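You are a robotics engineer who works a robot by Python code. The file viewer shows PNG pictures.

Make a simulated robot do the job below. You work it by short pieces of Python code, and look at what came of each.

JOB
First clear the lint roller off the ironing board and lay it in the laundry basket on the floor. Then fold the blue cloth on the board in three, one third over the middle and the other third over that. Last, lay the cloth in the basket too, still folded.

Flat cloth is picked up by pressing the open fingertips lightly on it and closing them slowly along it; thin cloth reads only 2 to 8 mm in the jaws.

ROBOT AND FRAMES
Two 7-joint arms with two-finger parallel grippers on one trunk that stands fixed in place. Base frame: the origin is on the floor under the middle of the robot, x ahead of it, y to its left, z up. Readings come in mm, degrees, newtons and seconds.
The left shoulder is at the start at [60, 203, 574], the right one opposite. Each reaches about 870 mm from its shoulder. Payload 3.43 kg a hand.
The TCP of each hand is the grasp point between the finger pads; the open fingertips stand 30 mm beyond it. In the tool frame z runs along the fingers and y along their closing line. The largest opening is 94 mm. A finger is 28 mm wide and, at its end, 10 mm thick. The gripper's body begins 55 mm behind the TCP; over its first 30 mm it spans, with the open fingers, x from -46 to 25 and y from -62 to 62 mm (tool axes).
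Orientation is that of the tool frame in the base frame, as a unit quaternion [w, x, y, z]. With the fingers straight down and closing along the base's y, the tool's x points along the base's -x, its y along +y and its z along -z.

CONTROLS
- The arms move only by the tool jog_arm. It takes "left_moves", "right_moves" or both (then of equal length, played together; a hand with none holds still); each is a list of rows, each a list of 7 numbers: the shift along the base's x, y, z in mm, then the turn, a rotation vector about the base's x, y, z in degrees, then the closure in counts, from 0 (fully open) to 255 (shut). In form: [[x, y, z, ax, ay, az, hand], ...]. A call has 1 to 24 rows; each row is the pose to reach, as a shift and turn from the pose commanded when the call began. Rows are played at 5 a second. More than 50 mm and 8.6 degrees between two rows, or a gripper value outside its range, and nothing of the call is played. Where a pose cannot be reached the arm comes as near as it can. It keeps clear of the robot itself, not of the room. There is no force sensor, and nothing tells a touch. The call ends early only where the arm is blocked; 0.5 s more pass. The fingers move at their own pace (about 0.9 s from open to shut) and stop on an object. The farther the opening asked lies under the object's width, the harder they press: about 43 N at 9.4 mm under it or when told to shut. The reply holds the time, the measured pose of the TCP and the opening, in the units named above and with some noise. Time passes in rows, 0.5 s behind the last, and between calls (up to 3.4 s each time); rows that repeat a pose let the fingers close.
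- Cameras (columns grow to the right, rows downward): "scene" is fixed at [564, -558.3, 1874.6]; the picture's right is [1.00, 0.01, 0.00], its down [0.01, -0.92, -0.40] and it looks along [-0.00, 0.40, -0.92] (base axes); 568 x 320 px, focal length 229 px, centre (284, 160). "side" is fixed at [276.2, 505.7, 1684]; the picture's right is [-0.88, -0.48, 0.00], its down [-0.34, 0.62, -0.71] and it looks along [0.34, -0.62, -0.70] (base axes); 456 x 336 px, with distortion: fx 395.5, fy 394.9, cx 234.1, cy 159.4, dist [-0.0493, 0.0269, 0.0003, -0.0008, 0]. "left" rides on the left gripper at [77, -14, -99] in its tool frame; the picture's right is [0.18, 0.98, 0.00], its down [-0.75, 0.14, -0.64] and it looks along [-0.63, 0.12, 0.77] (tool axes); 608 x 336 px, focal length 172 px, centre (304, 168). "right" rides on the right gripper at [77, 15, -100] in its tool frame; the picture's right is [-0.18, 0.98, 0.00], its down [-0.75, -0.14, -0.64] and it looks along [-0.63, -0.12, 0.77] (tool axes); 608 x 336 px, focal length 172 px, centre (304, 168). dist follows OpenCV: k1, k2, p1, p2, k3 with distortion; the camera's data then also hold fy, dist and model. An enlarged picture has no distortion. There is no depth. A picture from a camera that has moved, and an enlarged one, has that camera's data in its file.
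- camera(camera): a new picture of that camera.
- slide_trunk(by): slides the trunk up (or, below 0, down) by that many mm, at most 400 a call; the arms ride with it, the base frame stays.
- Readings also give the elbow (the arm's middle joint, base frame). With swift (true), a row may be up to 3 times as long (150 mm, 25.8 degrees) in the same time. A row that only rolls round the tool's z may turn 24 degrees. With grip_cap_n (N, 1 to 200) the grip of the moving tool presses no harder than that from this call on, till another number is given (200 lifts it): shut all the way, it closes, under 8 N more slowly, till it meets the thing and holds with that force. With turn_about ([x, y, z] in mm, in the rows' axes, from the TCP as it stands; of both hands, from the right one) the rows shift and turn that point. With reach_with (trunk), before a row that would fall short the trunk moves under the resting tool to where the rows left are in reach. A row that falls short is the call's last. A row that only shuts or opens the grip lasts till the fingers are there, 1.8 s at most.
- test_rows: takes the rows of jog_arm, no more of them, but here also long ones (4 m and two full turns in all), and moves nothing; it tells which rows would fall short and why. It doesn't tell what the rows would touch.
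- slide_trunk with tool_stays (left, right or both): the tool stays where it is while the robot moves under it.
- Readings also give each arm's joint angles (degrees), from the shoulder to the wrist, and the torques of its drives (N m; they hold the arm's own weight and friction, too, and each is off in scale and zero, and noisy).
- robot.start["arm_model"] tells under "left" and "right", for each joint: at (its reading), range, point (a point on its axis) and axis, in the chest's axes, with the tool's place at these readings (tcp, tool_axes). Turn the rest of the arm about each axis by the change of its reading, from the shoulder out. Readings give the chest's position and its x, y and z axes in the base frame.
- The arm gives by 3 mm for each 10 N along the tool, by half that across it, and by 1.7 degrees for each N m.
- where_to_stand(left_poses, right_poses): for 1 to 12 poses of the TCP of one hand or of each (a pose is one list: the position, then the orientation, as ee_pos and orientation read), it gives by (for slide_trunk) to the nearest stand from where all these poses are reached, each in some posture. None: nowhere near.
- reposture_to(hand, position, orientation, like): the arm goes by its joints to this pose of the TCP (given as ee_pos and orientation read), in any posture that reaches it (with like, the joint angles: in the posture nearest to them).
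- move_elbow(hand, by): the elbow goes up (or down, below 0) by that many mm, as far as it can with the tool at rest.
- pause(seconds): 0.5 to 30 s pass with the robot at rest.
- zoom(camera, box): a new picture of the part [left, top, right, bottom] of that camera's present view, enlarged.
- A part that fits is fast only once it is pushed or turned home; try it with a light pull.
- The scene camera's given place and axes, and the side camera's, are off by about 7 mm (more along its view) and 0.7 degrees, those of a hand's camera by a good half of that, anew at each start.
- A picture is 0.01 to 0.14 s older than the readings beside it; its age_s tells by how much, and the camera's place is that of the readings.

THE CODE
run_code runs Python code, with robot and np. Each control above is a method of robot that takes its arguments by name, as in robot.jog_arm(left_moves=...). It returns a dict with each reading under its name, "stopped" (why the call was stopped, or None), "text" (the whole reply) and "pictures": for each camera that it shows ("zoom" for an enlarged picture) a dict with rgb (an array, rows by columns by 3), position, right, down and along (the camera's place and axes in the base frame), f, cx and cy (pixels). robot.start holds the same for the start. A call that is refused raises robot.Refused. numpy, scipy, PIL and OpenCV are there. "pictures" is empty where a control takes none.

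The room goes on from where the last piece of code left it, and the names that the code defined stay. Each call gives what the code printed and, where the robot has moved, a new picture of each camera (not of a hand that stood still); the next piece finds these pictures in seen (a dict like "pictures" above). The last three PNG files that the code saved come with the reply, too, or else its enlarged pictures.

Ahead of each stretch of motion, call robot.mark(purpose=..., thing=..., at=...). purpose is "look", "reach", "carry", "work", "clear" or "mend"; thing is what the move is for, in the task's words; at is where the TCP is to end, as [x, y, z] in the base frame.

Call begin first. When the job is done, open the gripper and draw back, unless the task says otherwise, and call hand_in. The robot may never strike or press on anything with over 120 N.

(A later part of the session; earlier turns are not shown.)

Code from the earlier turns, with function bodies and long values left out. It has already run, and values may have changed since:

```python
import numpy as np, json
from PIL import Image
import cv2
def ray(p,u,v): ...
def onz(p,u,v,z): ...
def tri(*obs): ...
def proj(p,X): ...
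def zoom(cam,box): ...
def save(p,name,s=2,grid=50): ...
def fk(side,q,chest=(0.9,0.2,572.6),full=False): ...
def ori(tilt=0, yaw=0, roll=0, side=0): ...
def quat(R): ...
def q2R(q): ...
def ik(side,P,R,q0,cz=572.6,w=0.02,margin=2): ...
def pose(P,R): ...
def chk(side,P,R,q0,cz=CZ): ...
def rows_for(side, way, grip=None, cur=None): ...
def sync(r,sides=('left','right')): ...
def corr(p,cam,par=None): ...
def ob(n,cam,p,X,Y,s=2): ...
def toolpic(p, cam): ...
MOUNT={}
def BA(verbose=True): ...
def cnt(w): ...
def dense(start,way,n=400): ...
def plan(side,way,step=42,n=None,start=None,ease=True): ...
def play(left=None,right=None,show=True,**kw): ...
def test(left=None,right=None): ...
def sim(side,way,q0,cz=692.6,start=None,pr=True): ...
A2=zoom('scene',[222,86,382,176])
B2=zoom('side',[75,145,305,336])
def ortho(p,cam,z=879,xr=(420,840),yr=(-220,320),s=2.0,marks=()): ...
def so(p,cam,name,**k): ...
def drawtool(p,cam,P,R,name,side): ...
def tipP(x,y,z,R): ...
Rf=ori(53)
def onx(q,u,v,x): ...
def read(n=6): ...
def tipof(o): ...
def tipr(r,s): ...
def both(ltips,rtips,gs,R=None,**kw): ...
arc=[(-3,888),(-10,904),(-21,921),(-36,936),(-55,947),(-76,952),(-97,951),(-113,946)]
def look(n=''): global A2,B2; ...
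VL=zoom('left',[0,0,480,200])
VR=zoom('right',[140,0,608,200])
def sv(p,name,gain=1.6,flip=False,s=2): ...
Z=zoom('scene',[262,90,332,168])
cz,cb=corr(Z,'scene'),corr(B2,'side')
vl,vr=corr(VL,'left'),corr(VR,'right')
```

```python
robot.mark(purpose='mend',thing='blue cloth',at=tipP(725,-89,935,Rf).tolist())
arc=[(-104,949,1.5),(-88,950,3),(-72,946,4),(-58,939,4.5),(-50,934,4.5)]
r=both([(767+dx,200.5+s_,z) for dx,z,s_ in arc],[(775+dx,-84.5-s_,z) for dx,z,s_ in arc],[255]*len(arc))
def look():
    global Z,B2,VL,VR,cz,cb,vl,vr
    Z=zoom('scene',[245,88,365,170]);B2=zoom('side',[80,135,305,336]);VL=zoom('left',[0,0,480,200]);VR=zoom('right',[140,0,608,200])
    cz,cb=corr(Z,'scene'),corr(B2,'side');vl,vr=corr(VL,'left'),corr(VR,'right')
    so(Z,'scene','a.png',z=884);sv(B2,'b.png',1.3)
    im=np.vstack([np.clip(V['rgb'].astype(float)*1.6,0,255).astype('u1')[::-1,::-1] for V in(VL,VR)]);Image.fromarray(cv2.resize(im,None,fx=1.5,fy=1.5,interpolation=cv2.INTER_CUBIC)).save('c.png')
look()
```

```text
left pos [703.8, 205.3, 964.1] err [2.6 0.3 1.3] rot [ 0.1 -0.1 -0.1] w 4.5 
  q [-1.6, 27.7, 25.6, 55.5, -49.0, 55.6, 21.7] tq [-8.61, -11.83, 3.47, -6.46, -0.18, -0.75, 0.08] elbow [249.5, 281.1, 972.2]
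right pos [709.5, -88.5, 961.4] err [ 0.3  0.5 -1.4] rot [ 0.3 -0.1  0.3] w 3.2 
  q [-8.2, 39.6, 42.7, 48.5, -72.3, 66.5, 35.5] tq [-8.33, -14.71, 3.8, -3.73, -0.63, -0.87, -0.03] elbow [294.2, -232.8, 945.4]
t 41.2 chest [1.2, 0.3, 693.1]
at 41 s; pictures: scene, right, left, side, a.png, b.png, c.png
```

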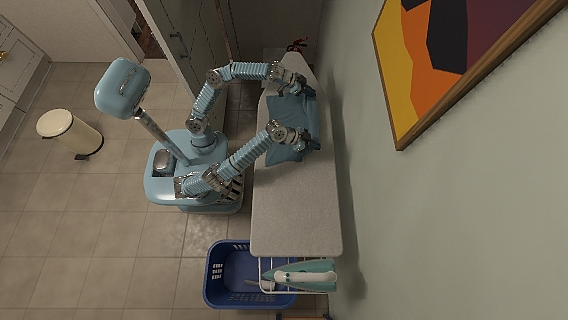

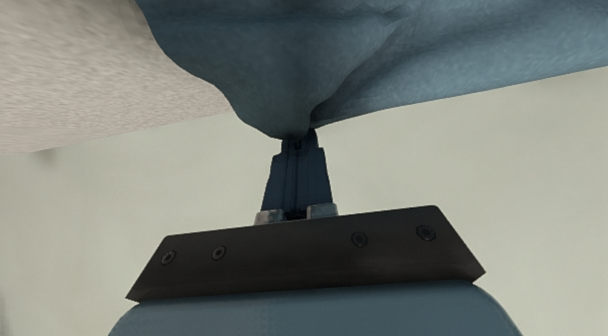

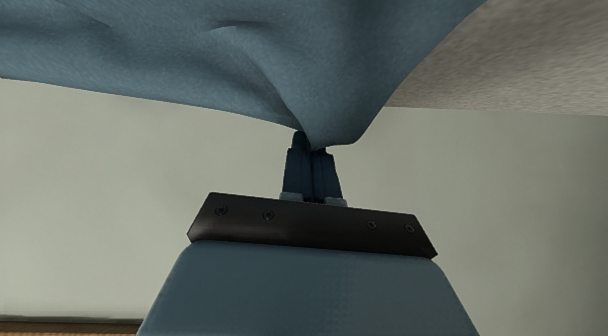

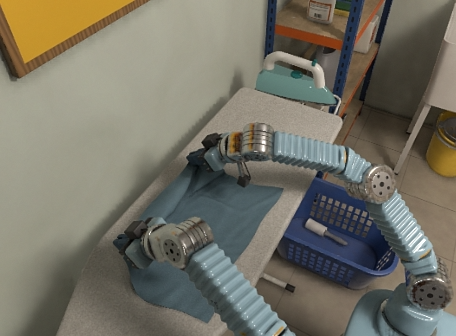

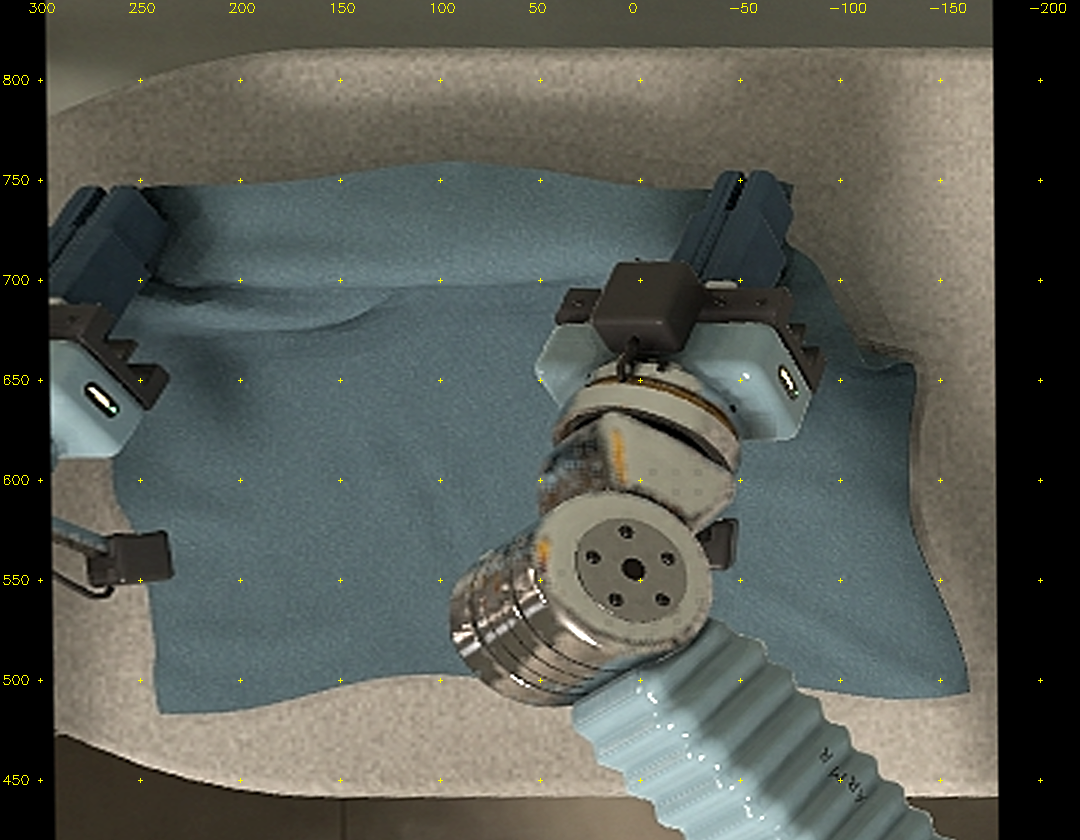

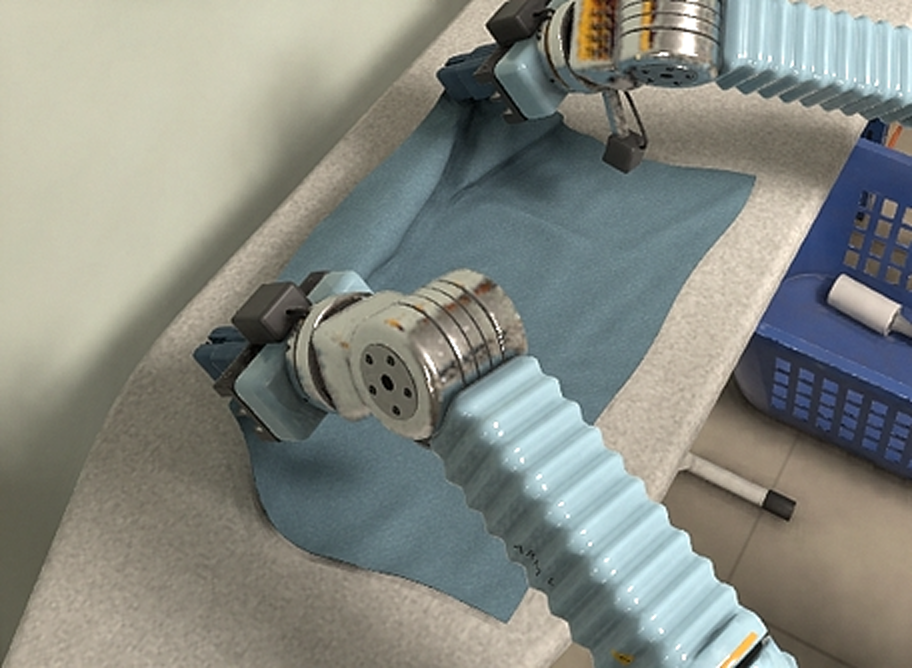

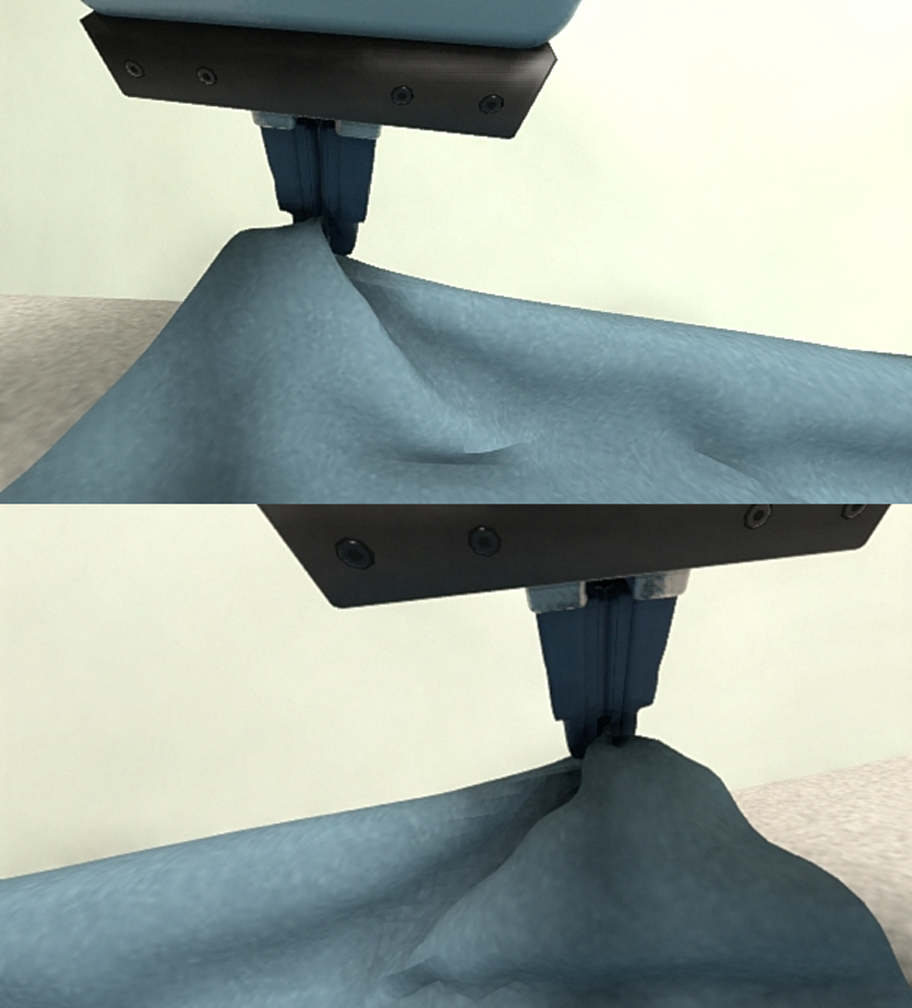

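```python
robot.mark(purpose='work',thing='blue cloth',at=tipP(655,-89,900,Rf).tolist())
arc=[(-53,923),(-60,912),(-72,905),(-88,902),(-104,901),(-116,901)]
r=both([(767+dx,205,z-1) for dx,z in arc],[(775+dx,-89,z+1) for dx,z in arc],[255]*len(arc))
look()
```

```text
left pos [636.3, 207.4, 930.5] err [1.1 2.4 1.7] rot [ 0.  -0.1  0. ] w 4.5 
  q [2.7, 13.0, 23.7, 82.2, -48.2, 44.4, 30.8] tq [-6.06, -8.79, 3.72, -7.62, -0.16, -0.47, -0.02] elbow [168.4, 305.8, 1004.1]
right pos [643.4, -88.8, 928.9] err [ 0.2  0.2 -1.9] rot [ 0.2 -0.2  0.1] w 3.2 
  q [1.7, 26.1, 45.6, 77.3, -71.9, 59.6, 51.1] tq [-7.46, -11.47, 4.55, -4.98, -0.65, -0.42, -0.11] elbow [233.3, -285.0, 981.9]
t 43.0 chest [0.7, 0.3, 693.6]
at 43 s; pictures: scene, right, left, side, a.png, b.png, c.png
```

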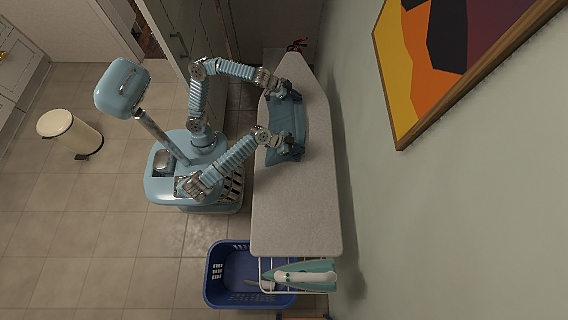

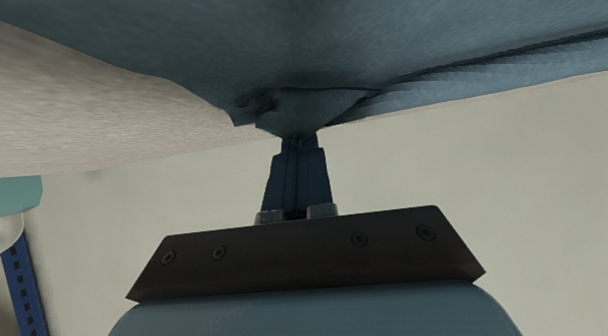

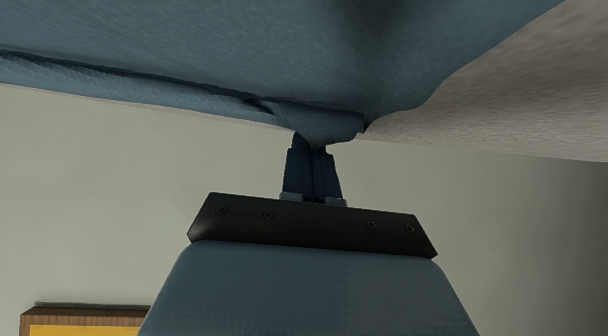

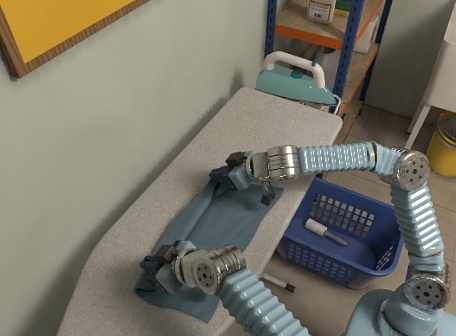

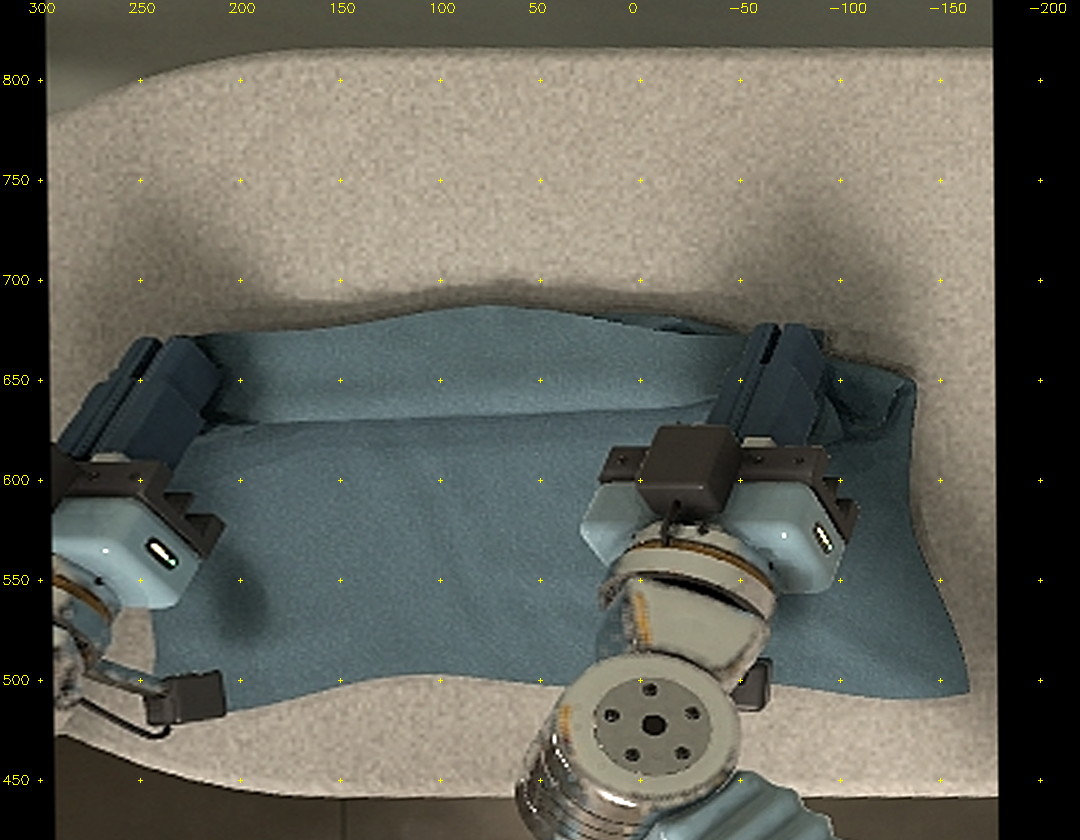

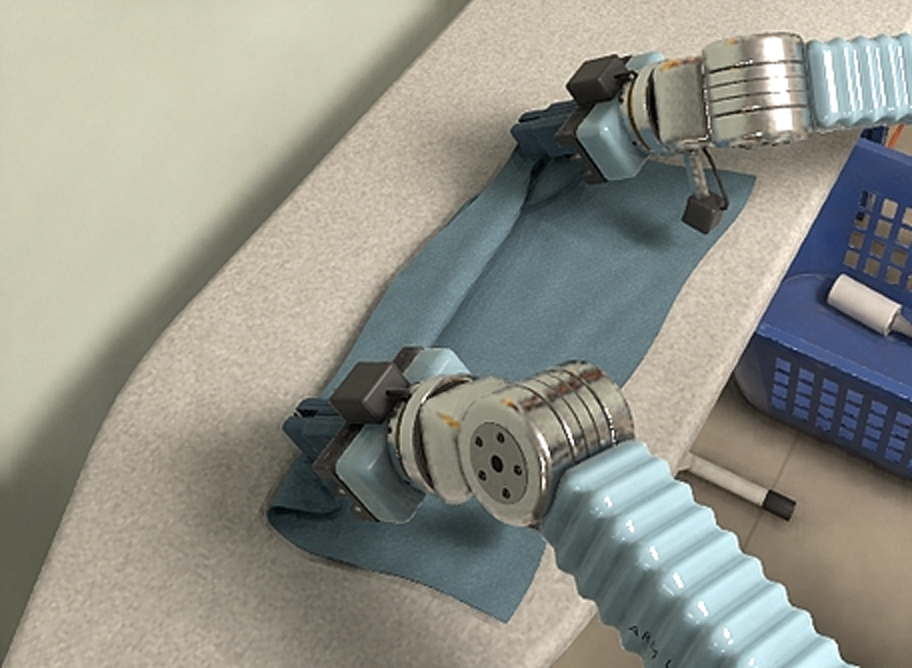

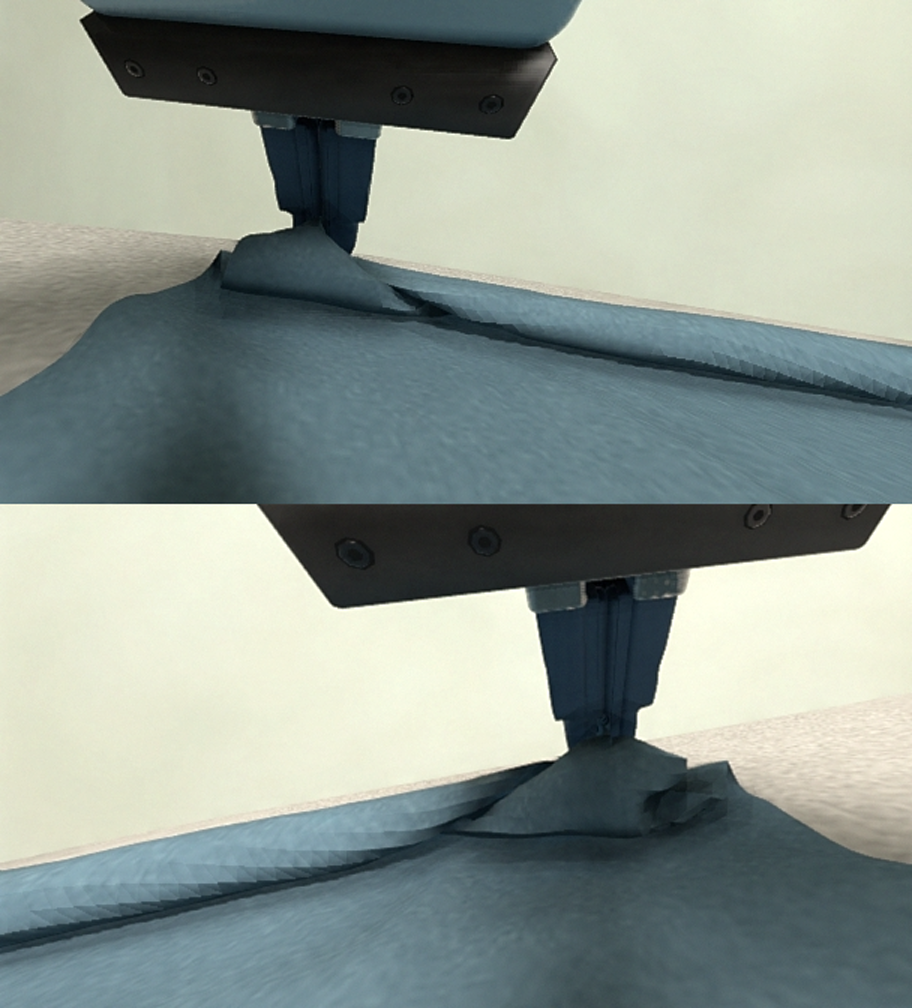

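```python
def sym(seq,g=255):
    # seq rows: dx,z,spread,tilt,yaw
    L=[];R_=[]
    for dx,z,s_,t,yw in seq:
        a,b=ori(t,-yw),ori(t,yw)
        L.append((tipP(767+dx,200.5+s_,z-1,a),a,g));R_.append((tipP(775+dx,-84.5-s_,z+1,b),b,g))
    return L,R_
for t,yw in((72,50),(75,60),(80,65)):
    L,R_=sym([(-100,925,6,60,20),(-85,966,10,t,yw),(-125,955,10,t-5,yw+10),(-165,905,10,55,75)])
    print(t,yw);test(left=L,right=R_)
o=sim('right',R_,r['right_joint angles']);o=sim('left',L,r['left_joint angles'])
```

```text
72 50
every row is in reach
75 60
every row is in reach
80 65
every row is in reach
[649. -92. 940.] [  7.  26.  49.  77. -68.  53.  42.] 0.0 elbow [ 232. -298.  978.] wrist [ 480. -115. 1057.]
[654. -95. 948.] [ 13.  26.  54.  77. -63.  48.  32.] 0.0 elbow [ 231. -313.  973.] wrist [ 485. -140. 1058.]
[658. -98. 955.] [ 19.  27.  60.  76. -58.  43.  21.] 0.0 elbow [ 234. -330.  964.] wrist [ 492. -166. 1056.]
[ 663. -102.  962.] [ 25.  31.  68.  75. -53.  41.  10.] 0.0 elbow [ 244. -348.  947.] wrist [ 502. -194. 1053.]
[ 667. -107.  968.] [ 30.  36.  76.  72. -48.  42.  -1.] 0.0 elbow [ 260. -364.  925.] wrist [ 516. -221. 1050.]
[ 672. -111.  975.] [ 31.  42.  83.  67. -45.  45. -12.] 0.0 elbow [ 279. -373.  900.] wrist [ 532. -246. 1046.]
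[ 675. -115.  980.] [ 31.  48.  89.  62. -42.  50. -23.] 0.0 elbow [ 299. -374.  876.] wrist [ 551. -269. 1040.]
[ 678. -118.  984.] [ 29.  53.  93.  55. -39.  55. -33.] 0.0 elbow [ 317. -366.  857.] wrist [ 571. -288. 1033.]
[ 679. -119.  986.] [ 25.  57.  97.  48. -36.  62. -42.] 0.0 elbow [ 334. -352.  843.] wrist [ 592. -302. 1023.]
[ 655. -119.  981.] [ 24.  57.  97.  45. -34.  72. -45.] 0.0 elbow [ 335. -346.  847.] wrist [ 593. -309. 1030.]
[ 633. -119.  971.] [ 25.  55.  96.  47. -34.  77. -44.] 0.0 elbow [ 328. -351.  854.] wrist [ 582. -306. 1041.]
[ 617. -116.  955.] [ 26.  52.  94.  51. -36.  80. -41.] 0.0 elbow [ 319. -356.  864.] wrist [ 569. -292. 1051.]
[ 606. -111.  934.] [ 26.  50.  91.  54. -38.  82. -39.] 0.0 elbow [ 313. -356.  872.] wrist [ 562. -273. 1054.]
[641. 208. 938.] [  8.  13.  27.  81. -39.  39.  17.] 0.0 elbow [ 170.  314. 1002.] wrist [ 472.  230. 1055.]
[646. 211. 946.] [ 16.  13.  33.  80. -28.  37.   2.] 0.0 elbow [171. 325. 997.] wrist [ 477.  255. 1056.]
[650. 214. 953.] [ 24.  15.  40.  77. -17.  36. -14.] 0.0 elbow [177. 339. 989.] wrist [ 484.  281. 1054.]
[655. 218. 960.] [ 32.  19.  49.  74.  -8.  38. -27.] 0.0 elbow [188. 356. 976.] wrist [ 494.  309. 1051.]
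[659. 223. 966.] [ 37.  24.  56.  69.  -3.  42. -37.] 0.0 elbow [204. 373. 958.] wrist [ 508.  336. 1048.]
[664. 227. 973.] [ 38.  29.  60.  63.   0.  49. -45.] 0.0 elbow [225. 385. 937.] wrist [ 524.  362. 1044.]
[667. 231. 978.] [ 37.  35.  64.  55.   1.  56. -51.] 0.0 elbow [249. 389. 915.] wrist [ 543.  384. 1038.]
[670. 234. 982.] [ 33.  41.  65.  45.   2.  65. -56.] 0.0 elbow [275. 384. 895.] wrist [ 563.  403. 1031.]
[671. 235. 984.] [ 28.  47.  66.  33.   2.  76. -61.] 0.0 elbow [306. 365. 875.] wrist [ 584.  418. 1021.]
[647. 235. 979.] [ 24.  48.  65.  26.   1.  88. -61.] 0.0 elbow [316. 351. 873.] wrist [ 585.  424. 1028.]
[625. 235. 969.] [ 26.  45.  65.  31.  -0.  91. -62.] 0.0 elbow [303. 360. 883.] wrist [ 574.  421. 1039.]
[609. 232. 953.] [ 29.  41.  63.  39.  -2.  90. -61.] 0.0 elbow [283. 371. 898.] wrist [ 561.  408. 1049.]
[598. 227. 932.] [ 31.  38.  62.  46.  -5.  89. -61.] 0.0 elbow [268. 374. 910.] wrist [ 554.  389. 1052.]
at 43 s; pictures: scene, side
```

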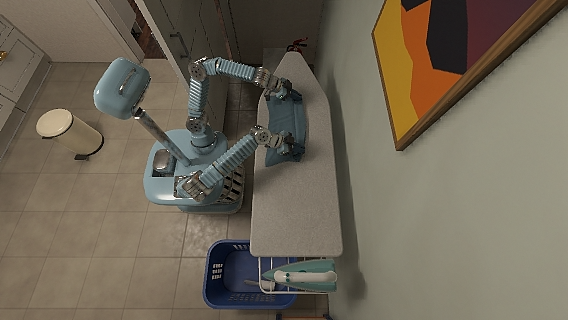

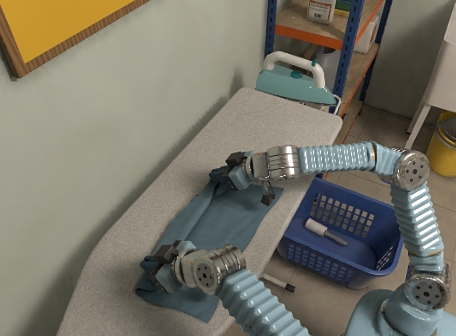

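```python
def boxdist(X,lo,hi): return np.linalg.norm(np.maximum(np.maximum(lo-X,X-hi),0),axis=-1)
BLO,BHI=np.array([438,-548,850.]),np.array([815,330,880.])
def clear(side,q,cz=693):
    p,T,pts=fk(side,q,(1.5,0.3,cz),True);t=np.linspace(0,1,12)[:,None]
    fa=boxdist(pts[4]+t*(pts[5]-pts[4]),BLO,BHI).min()-45
    el=min(boxdist(pts[3],BLO,BHI)-68,boxdist(pts[3]+t*(pts[4]-pts[3]),BLO,BHI).min()-48)
    m=MOUNT[side];cam=min(boxdist(p+T@(m['position']+a*m['right']+b*m['down']+d*m['along']),BLO,BHI) for a in(-12,12) for b in(-12,12) for d in(0,-26))
    return round(fa),round(el),round(cam)
def simc(side,way,q0,start=None,cz=693):
    o=sim(side,way,q0,cz=cz,start=start,pr=False);c=np.array([clear(side,q,cz) for q in o])
    print(side,'min clearance forearm/elbow/camera',c.min(0),'at',c.argmin(0),'of',len(o),'end q',o[-1].round());return o
for t,yw,t2,y2 in((72,50,52,70),(68,55,50,75),(75,60,52,75),(80,45,52,70)):
    L,R_=sym([(-100,925,6,58,20),(-85,966,10,t,yw),(-125,955,10,t-8,(yw+y2)/2),(-165,905,10,t2,y2)])
    print(t,yw);simc('right',R_,r['right_joint angles']);simc('left',L,r['left_joint angles'])
import shutil;print(shutil.which('gcc'),shutil.which('cc'))
```

```text
72 50
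right min clearance forearm/elbow/camera [43 40 38] at [7 7 0] of 11 end q [ 26.  46.  87.  57. -37.  79. -35.]
left min clearance forearm/elbow/camera [ 98 103  36] at [7 7 0] of 11 end q [ 32.  34.  59.  50.  -6.  85. -58.]
68 55
right min clearance forearm/elbow/camera [37 32 39] at [7 7 0] of 11 end q [ 21.  48.  85.  49. -37.  87. -41.]
left min clearance forearm/elbow/camera [74 68 36] at [7 7 0] of 11 end q [ 25.  37.  56.  41.  -8.  94. -61.]
75 60
right min clearance forearm/elbow/camera [13  9 38] at [8 8 7] of 12 end q [ 23.  49.  88.  51. -37.  85. -40.]
left min clearance forearm/elbow/camera [69 66 37] at [8 8 0] of 12 end q [ 28.  38.  59.  43.  -7.  92. -61.]
80 45
right min clearance forearm/elbow/camera [35 34 22] at [7 8 6] of 12 end q [ 27.  48.  90.  57. -40.  80. -34.]
left min clearance forearm/elbow/camera [ 88 105  20] at [ 6 11  6] of 12 end q [ 33.  35.  63.  50.  -9.  85. -56.]
None None
at 43 s; pictures: none, as the robot has not moved
```

```python
L,R_=sym([(-100,925,6,58,20),(-85,966,11,72,50)])
robot.mark(purpose='mend',thing='blue cloth',at=R_[-1][0].tolist())
r=play(left=plan('left',L,n=9),right=plan('right',R_,n=9))
print(clear('right',r['right_joint angles']),clear('left',r['left_joint angles']))
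look()
```

```text
left pos [667.8, 227.8, 989.6] err [ 1.5 -2.4  2.5] rot [-0.6 -0.4 -0.5] w 2.5 
  q [32.6, 32.8, 57.4, 52.4, 4.4, 57.7, -52.9] tq [-0.69, -12.61, 2.96, -7.57, -0.15, -1.17, -0.12] elbow [245.9, 377.3, 925.7]
right pos [675.4, -111.4, 990.5] err [1.1 2.8 1.4] rot [ 0.4 -0.   0.5] w 2.6 
  q [28.5, 45.1, 84.9, 60.1, -38.9, 50.2, -24.6] tq [-1.67, -14.45, 5.5, -4.73, -0.73, -1.07, -0.21] elbow [293.2, -365.8, 890.4]
t 45.4 chest [1.9, 0.9, 693.3]
(46, 43, 44) (99, 110, 45)
at 46 s; pictures: scene, right, left, side, a.png, b.png, c.png
```

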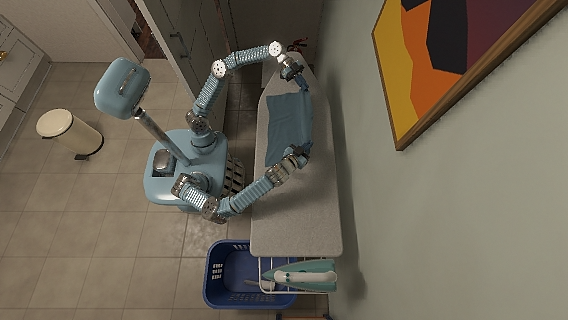

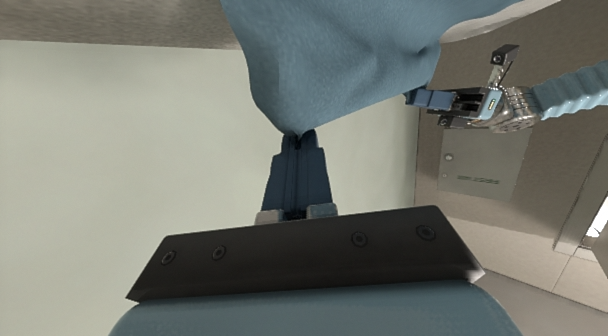

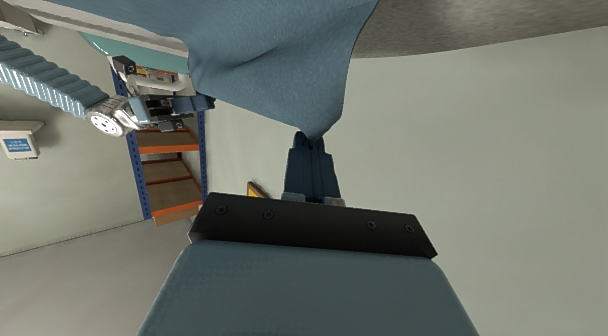

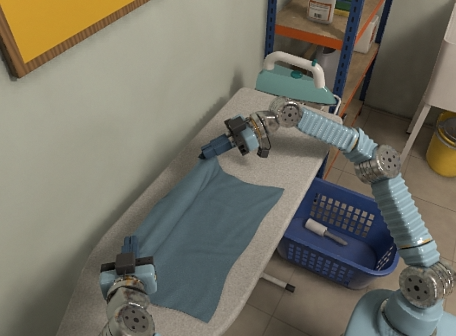

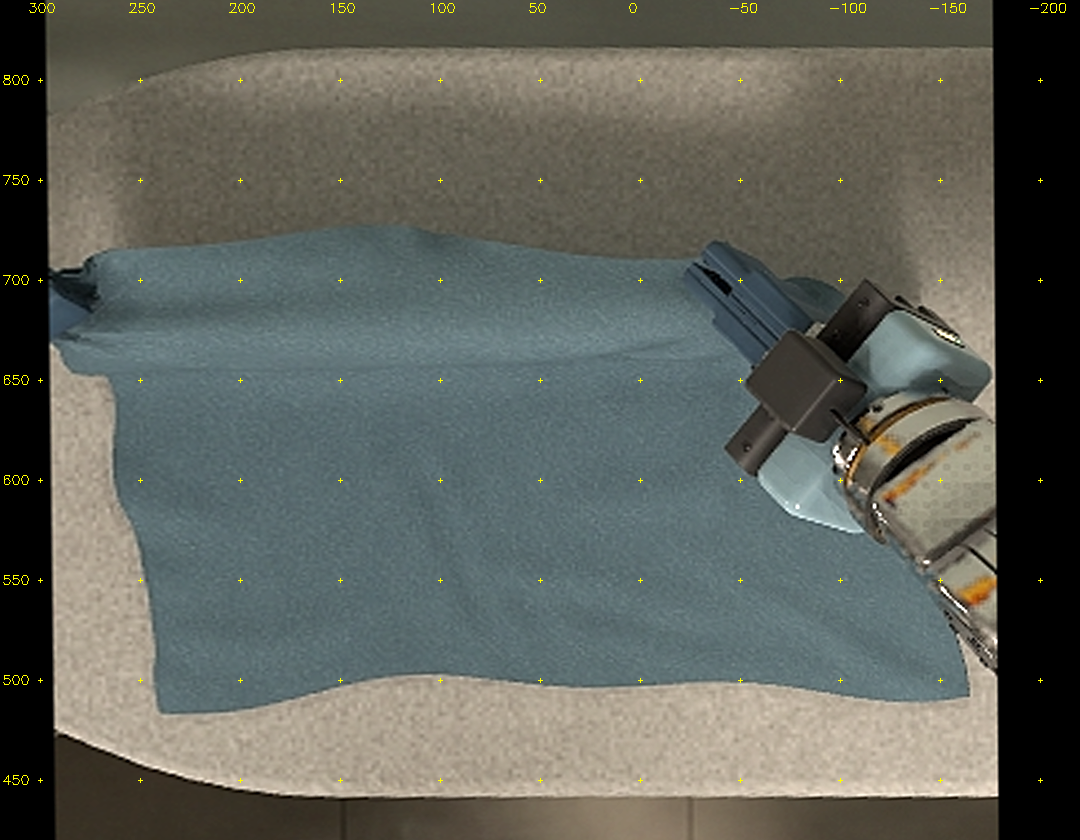

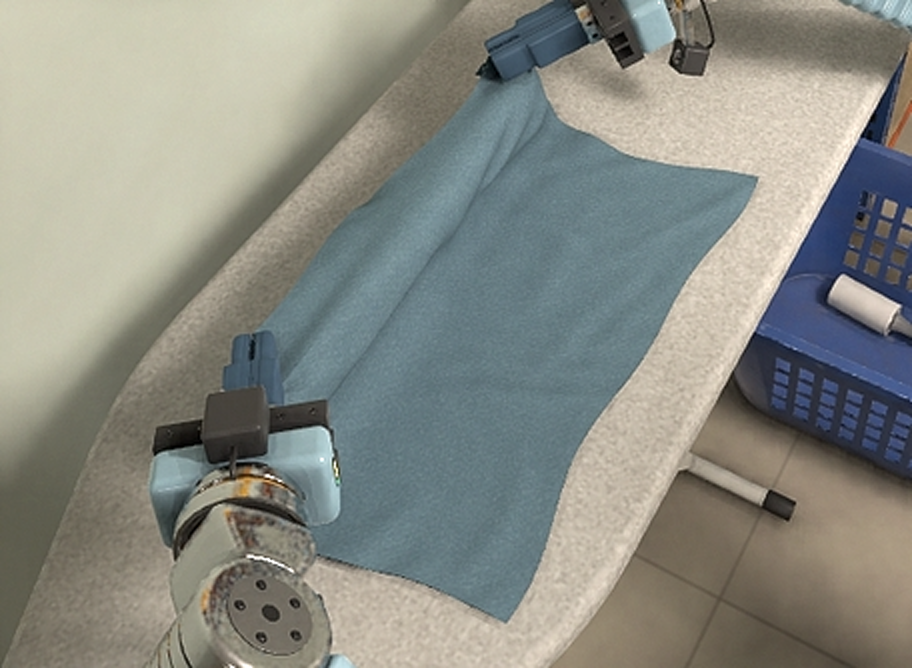

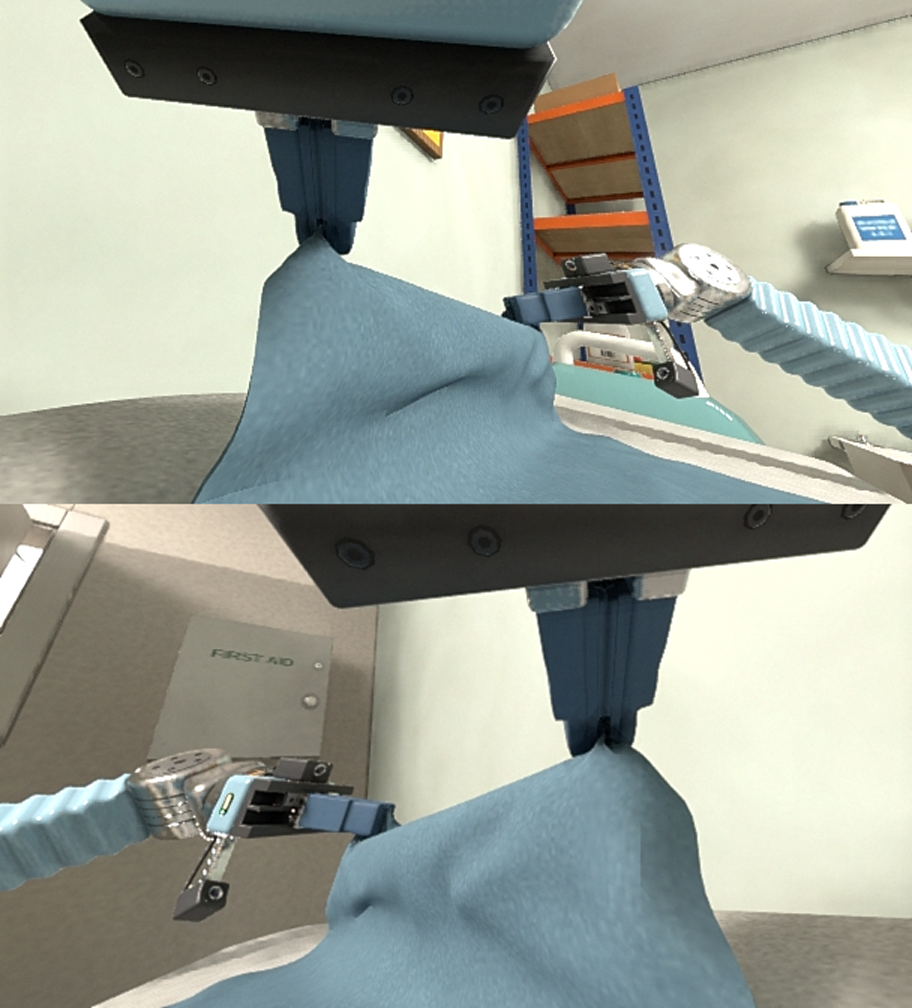

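```python
L,R_=sym([(-70,958,7,64,28),(-30,922,5,54,0)])
robot.mark(purpose='mend',thing='blue cloth',at=tipP(775,-89,882,Rf).tolist())
r=play(left=plan('left',L,n=9),right=plan('right',R_,n=9))
look()
```

```text
left pos [721.7, 204.4, 950.6] err [ 1.  -1.1  1. ] rot [ 0. -0.  0.] w 2.2 
  q [-7.4, 29.5, 13.7, 54.0, -42.1, 50.9, 19.2] tq [-6.55, -11.49, 2.82, -7.4, -0.21, -0.6, 0.0] elbow [257.6, 268.2, 971.7]
right pos [729.3, -89.1, 952.0] err [0.6 0.4 0.4] rot [-0.1 -0.  -0.2] w 2.5 
  q [-10.2, 42.2, 38.4, 44.8, -70.9, 63.8, 33.9] tq [-8.48, -14.64, 3.29, -4.15, -0.71, -0.57, -0.07] elbow [302.6, -220.4, 937.4]
t 48.0 chest [1.9, 1.0, 693.3]
at 48 s; pictures: scene, right, left, side, a.png, b.png, c.png
```

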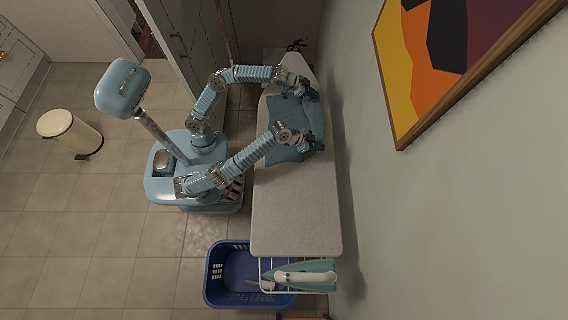

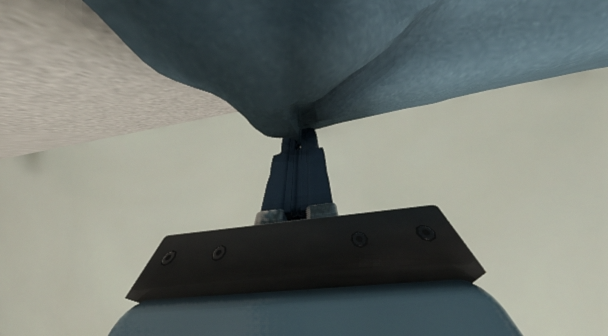

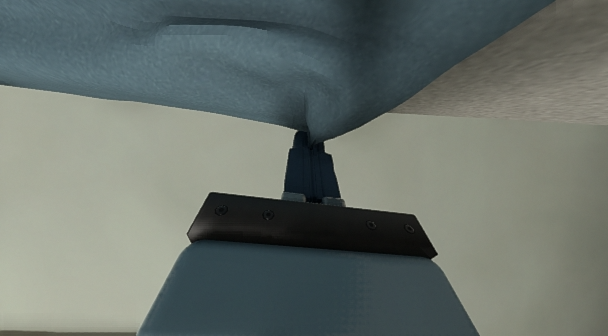

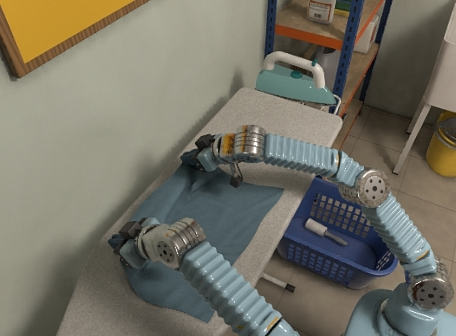

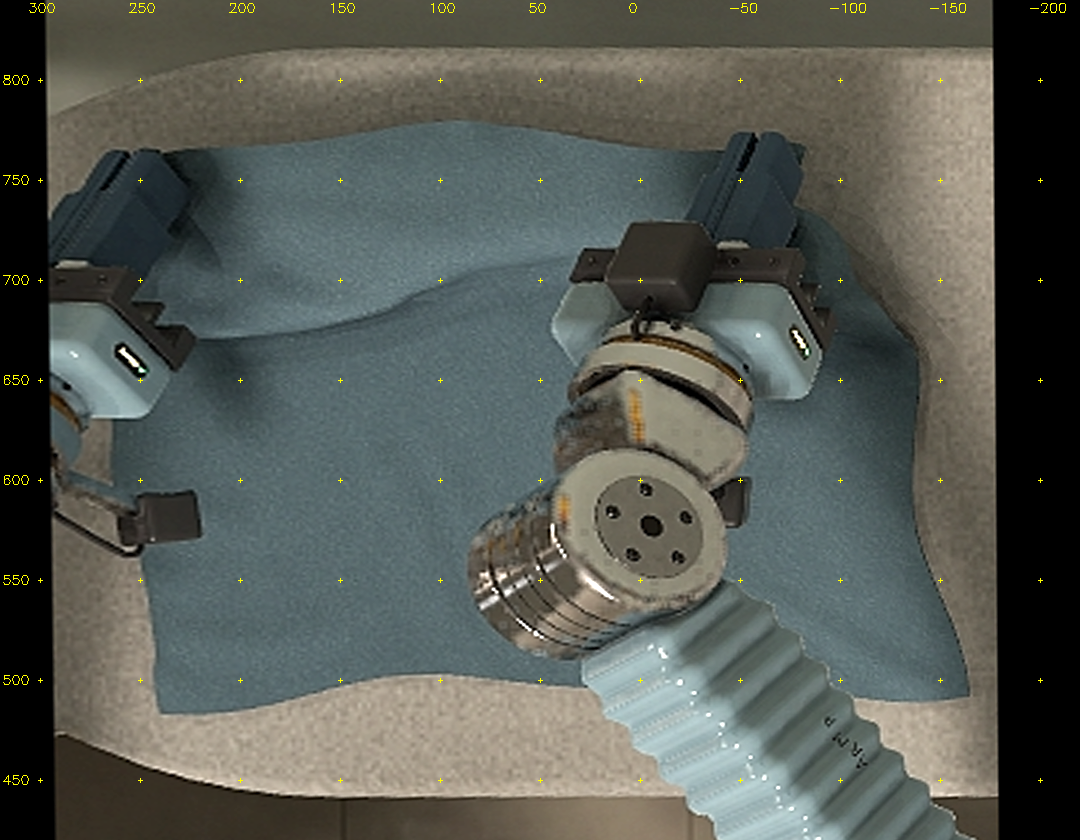

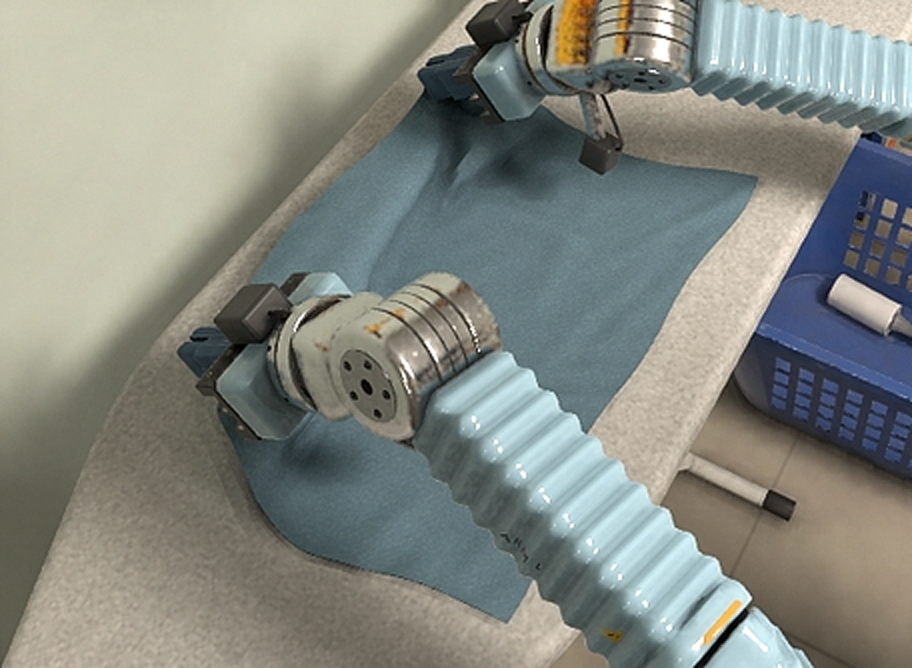

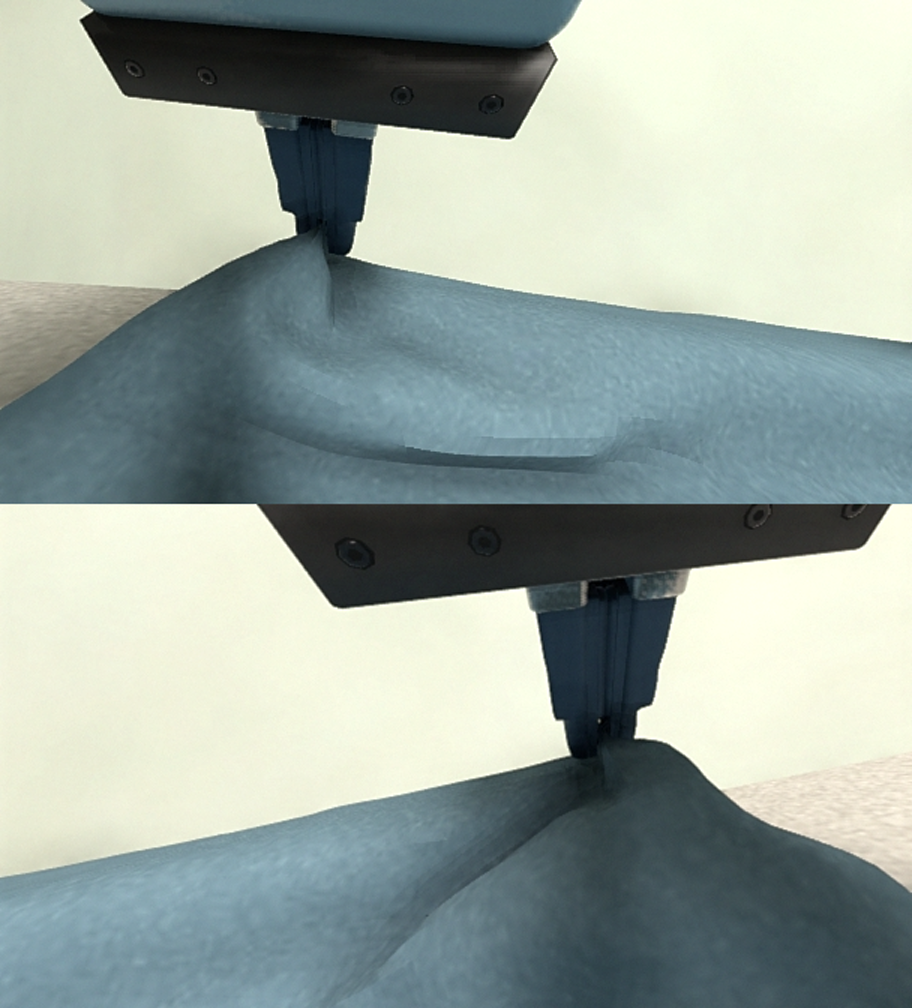

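```python
robot.mark(purpose='mend',thing='blue cloth',at=tipP(775,-110,881,Rf).tolist())
arc=[(-20,913),(-9,902),(-1,891),(0,884),(0,881)]
lt=[(767+dx,204.5,z-1.2) for dx,z in arc];rt=[(775+dx,-88.5,z) for dx,z in arc];gs=[255]*len(arc)
for w in (10,20,30,40,50):
    lt.append((767,204.5+(w-4)/2,879.0));rt.append((775,-88.5-(w-4)/2,880.0));gs.append(cnt(w))
for dx,z in((0,885),(-4,897),(-14,915)):
    lt.append((767+dx,227.5,z));rt.append((775+dx,-111.5,z));gs.append(cnt(50))
r=both(lt,rt,gs)
look()
```

```text
left pos [738.3, 226.2, 946.1] err [ 1.1 -1.3  2.3] rot [-0.2 -0.2  0.1] w 50.2 
  q [-5.2, 33.6, 14.5, 45.9, -39.1, 53.6, 13.2] tq [-9.85, -12.96, 2.92, -6.81, -0.09, -0.83, 0.09] elbow [278.6, 266.2, 956.0]
right pos [744.3, -111.7, 941.5] err [-0.9 -0.2 -2.3] rot [ 0.1 -0.2 -0.1] w 49.4 
  q [-8.2, 44.7, 40.6, 39.8, -70.6, 64.3, 28.9] tq [-10.11, -14.84, 3.48, -3.59, -0.47, -0.88, -0.05] elbow [316.6, -223.5, 925.5]
t 51.1 chest [1.8, 0.7, 692.9]
at 51 s; pictures: scene, right, left, side, a.png, b.png, c.png
```

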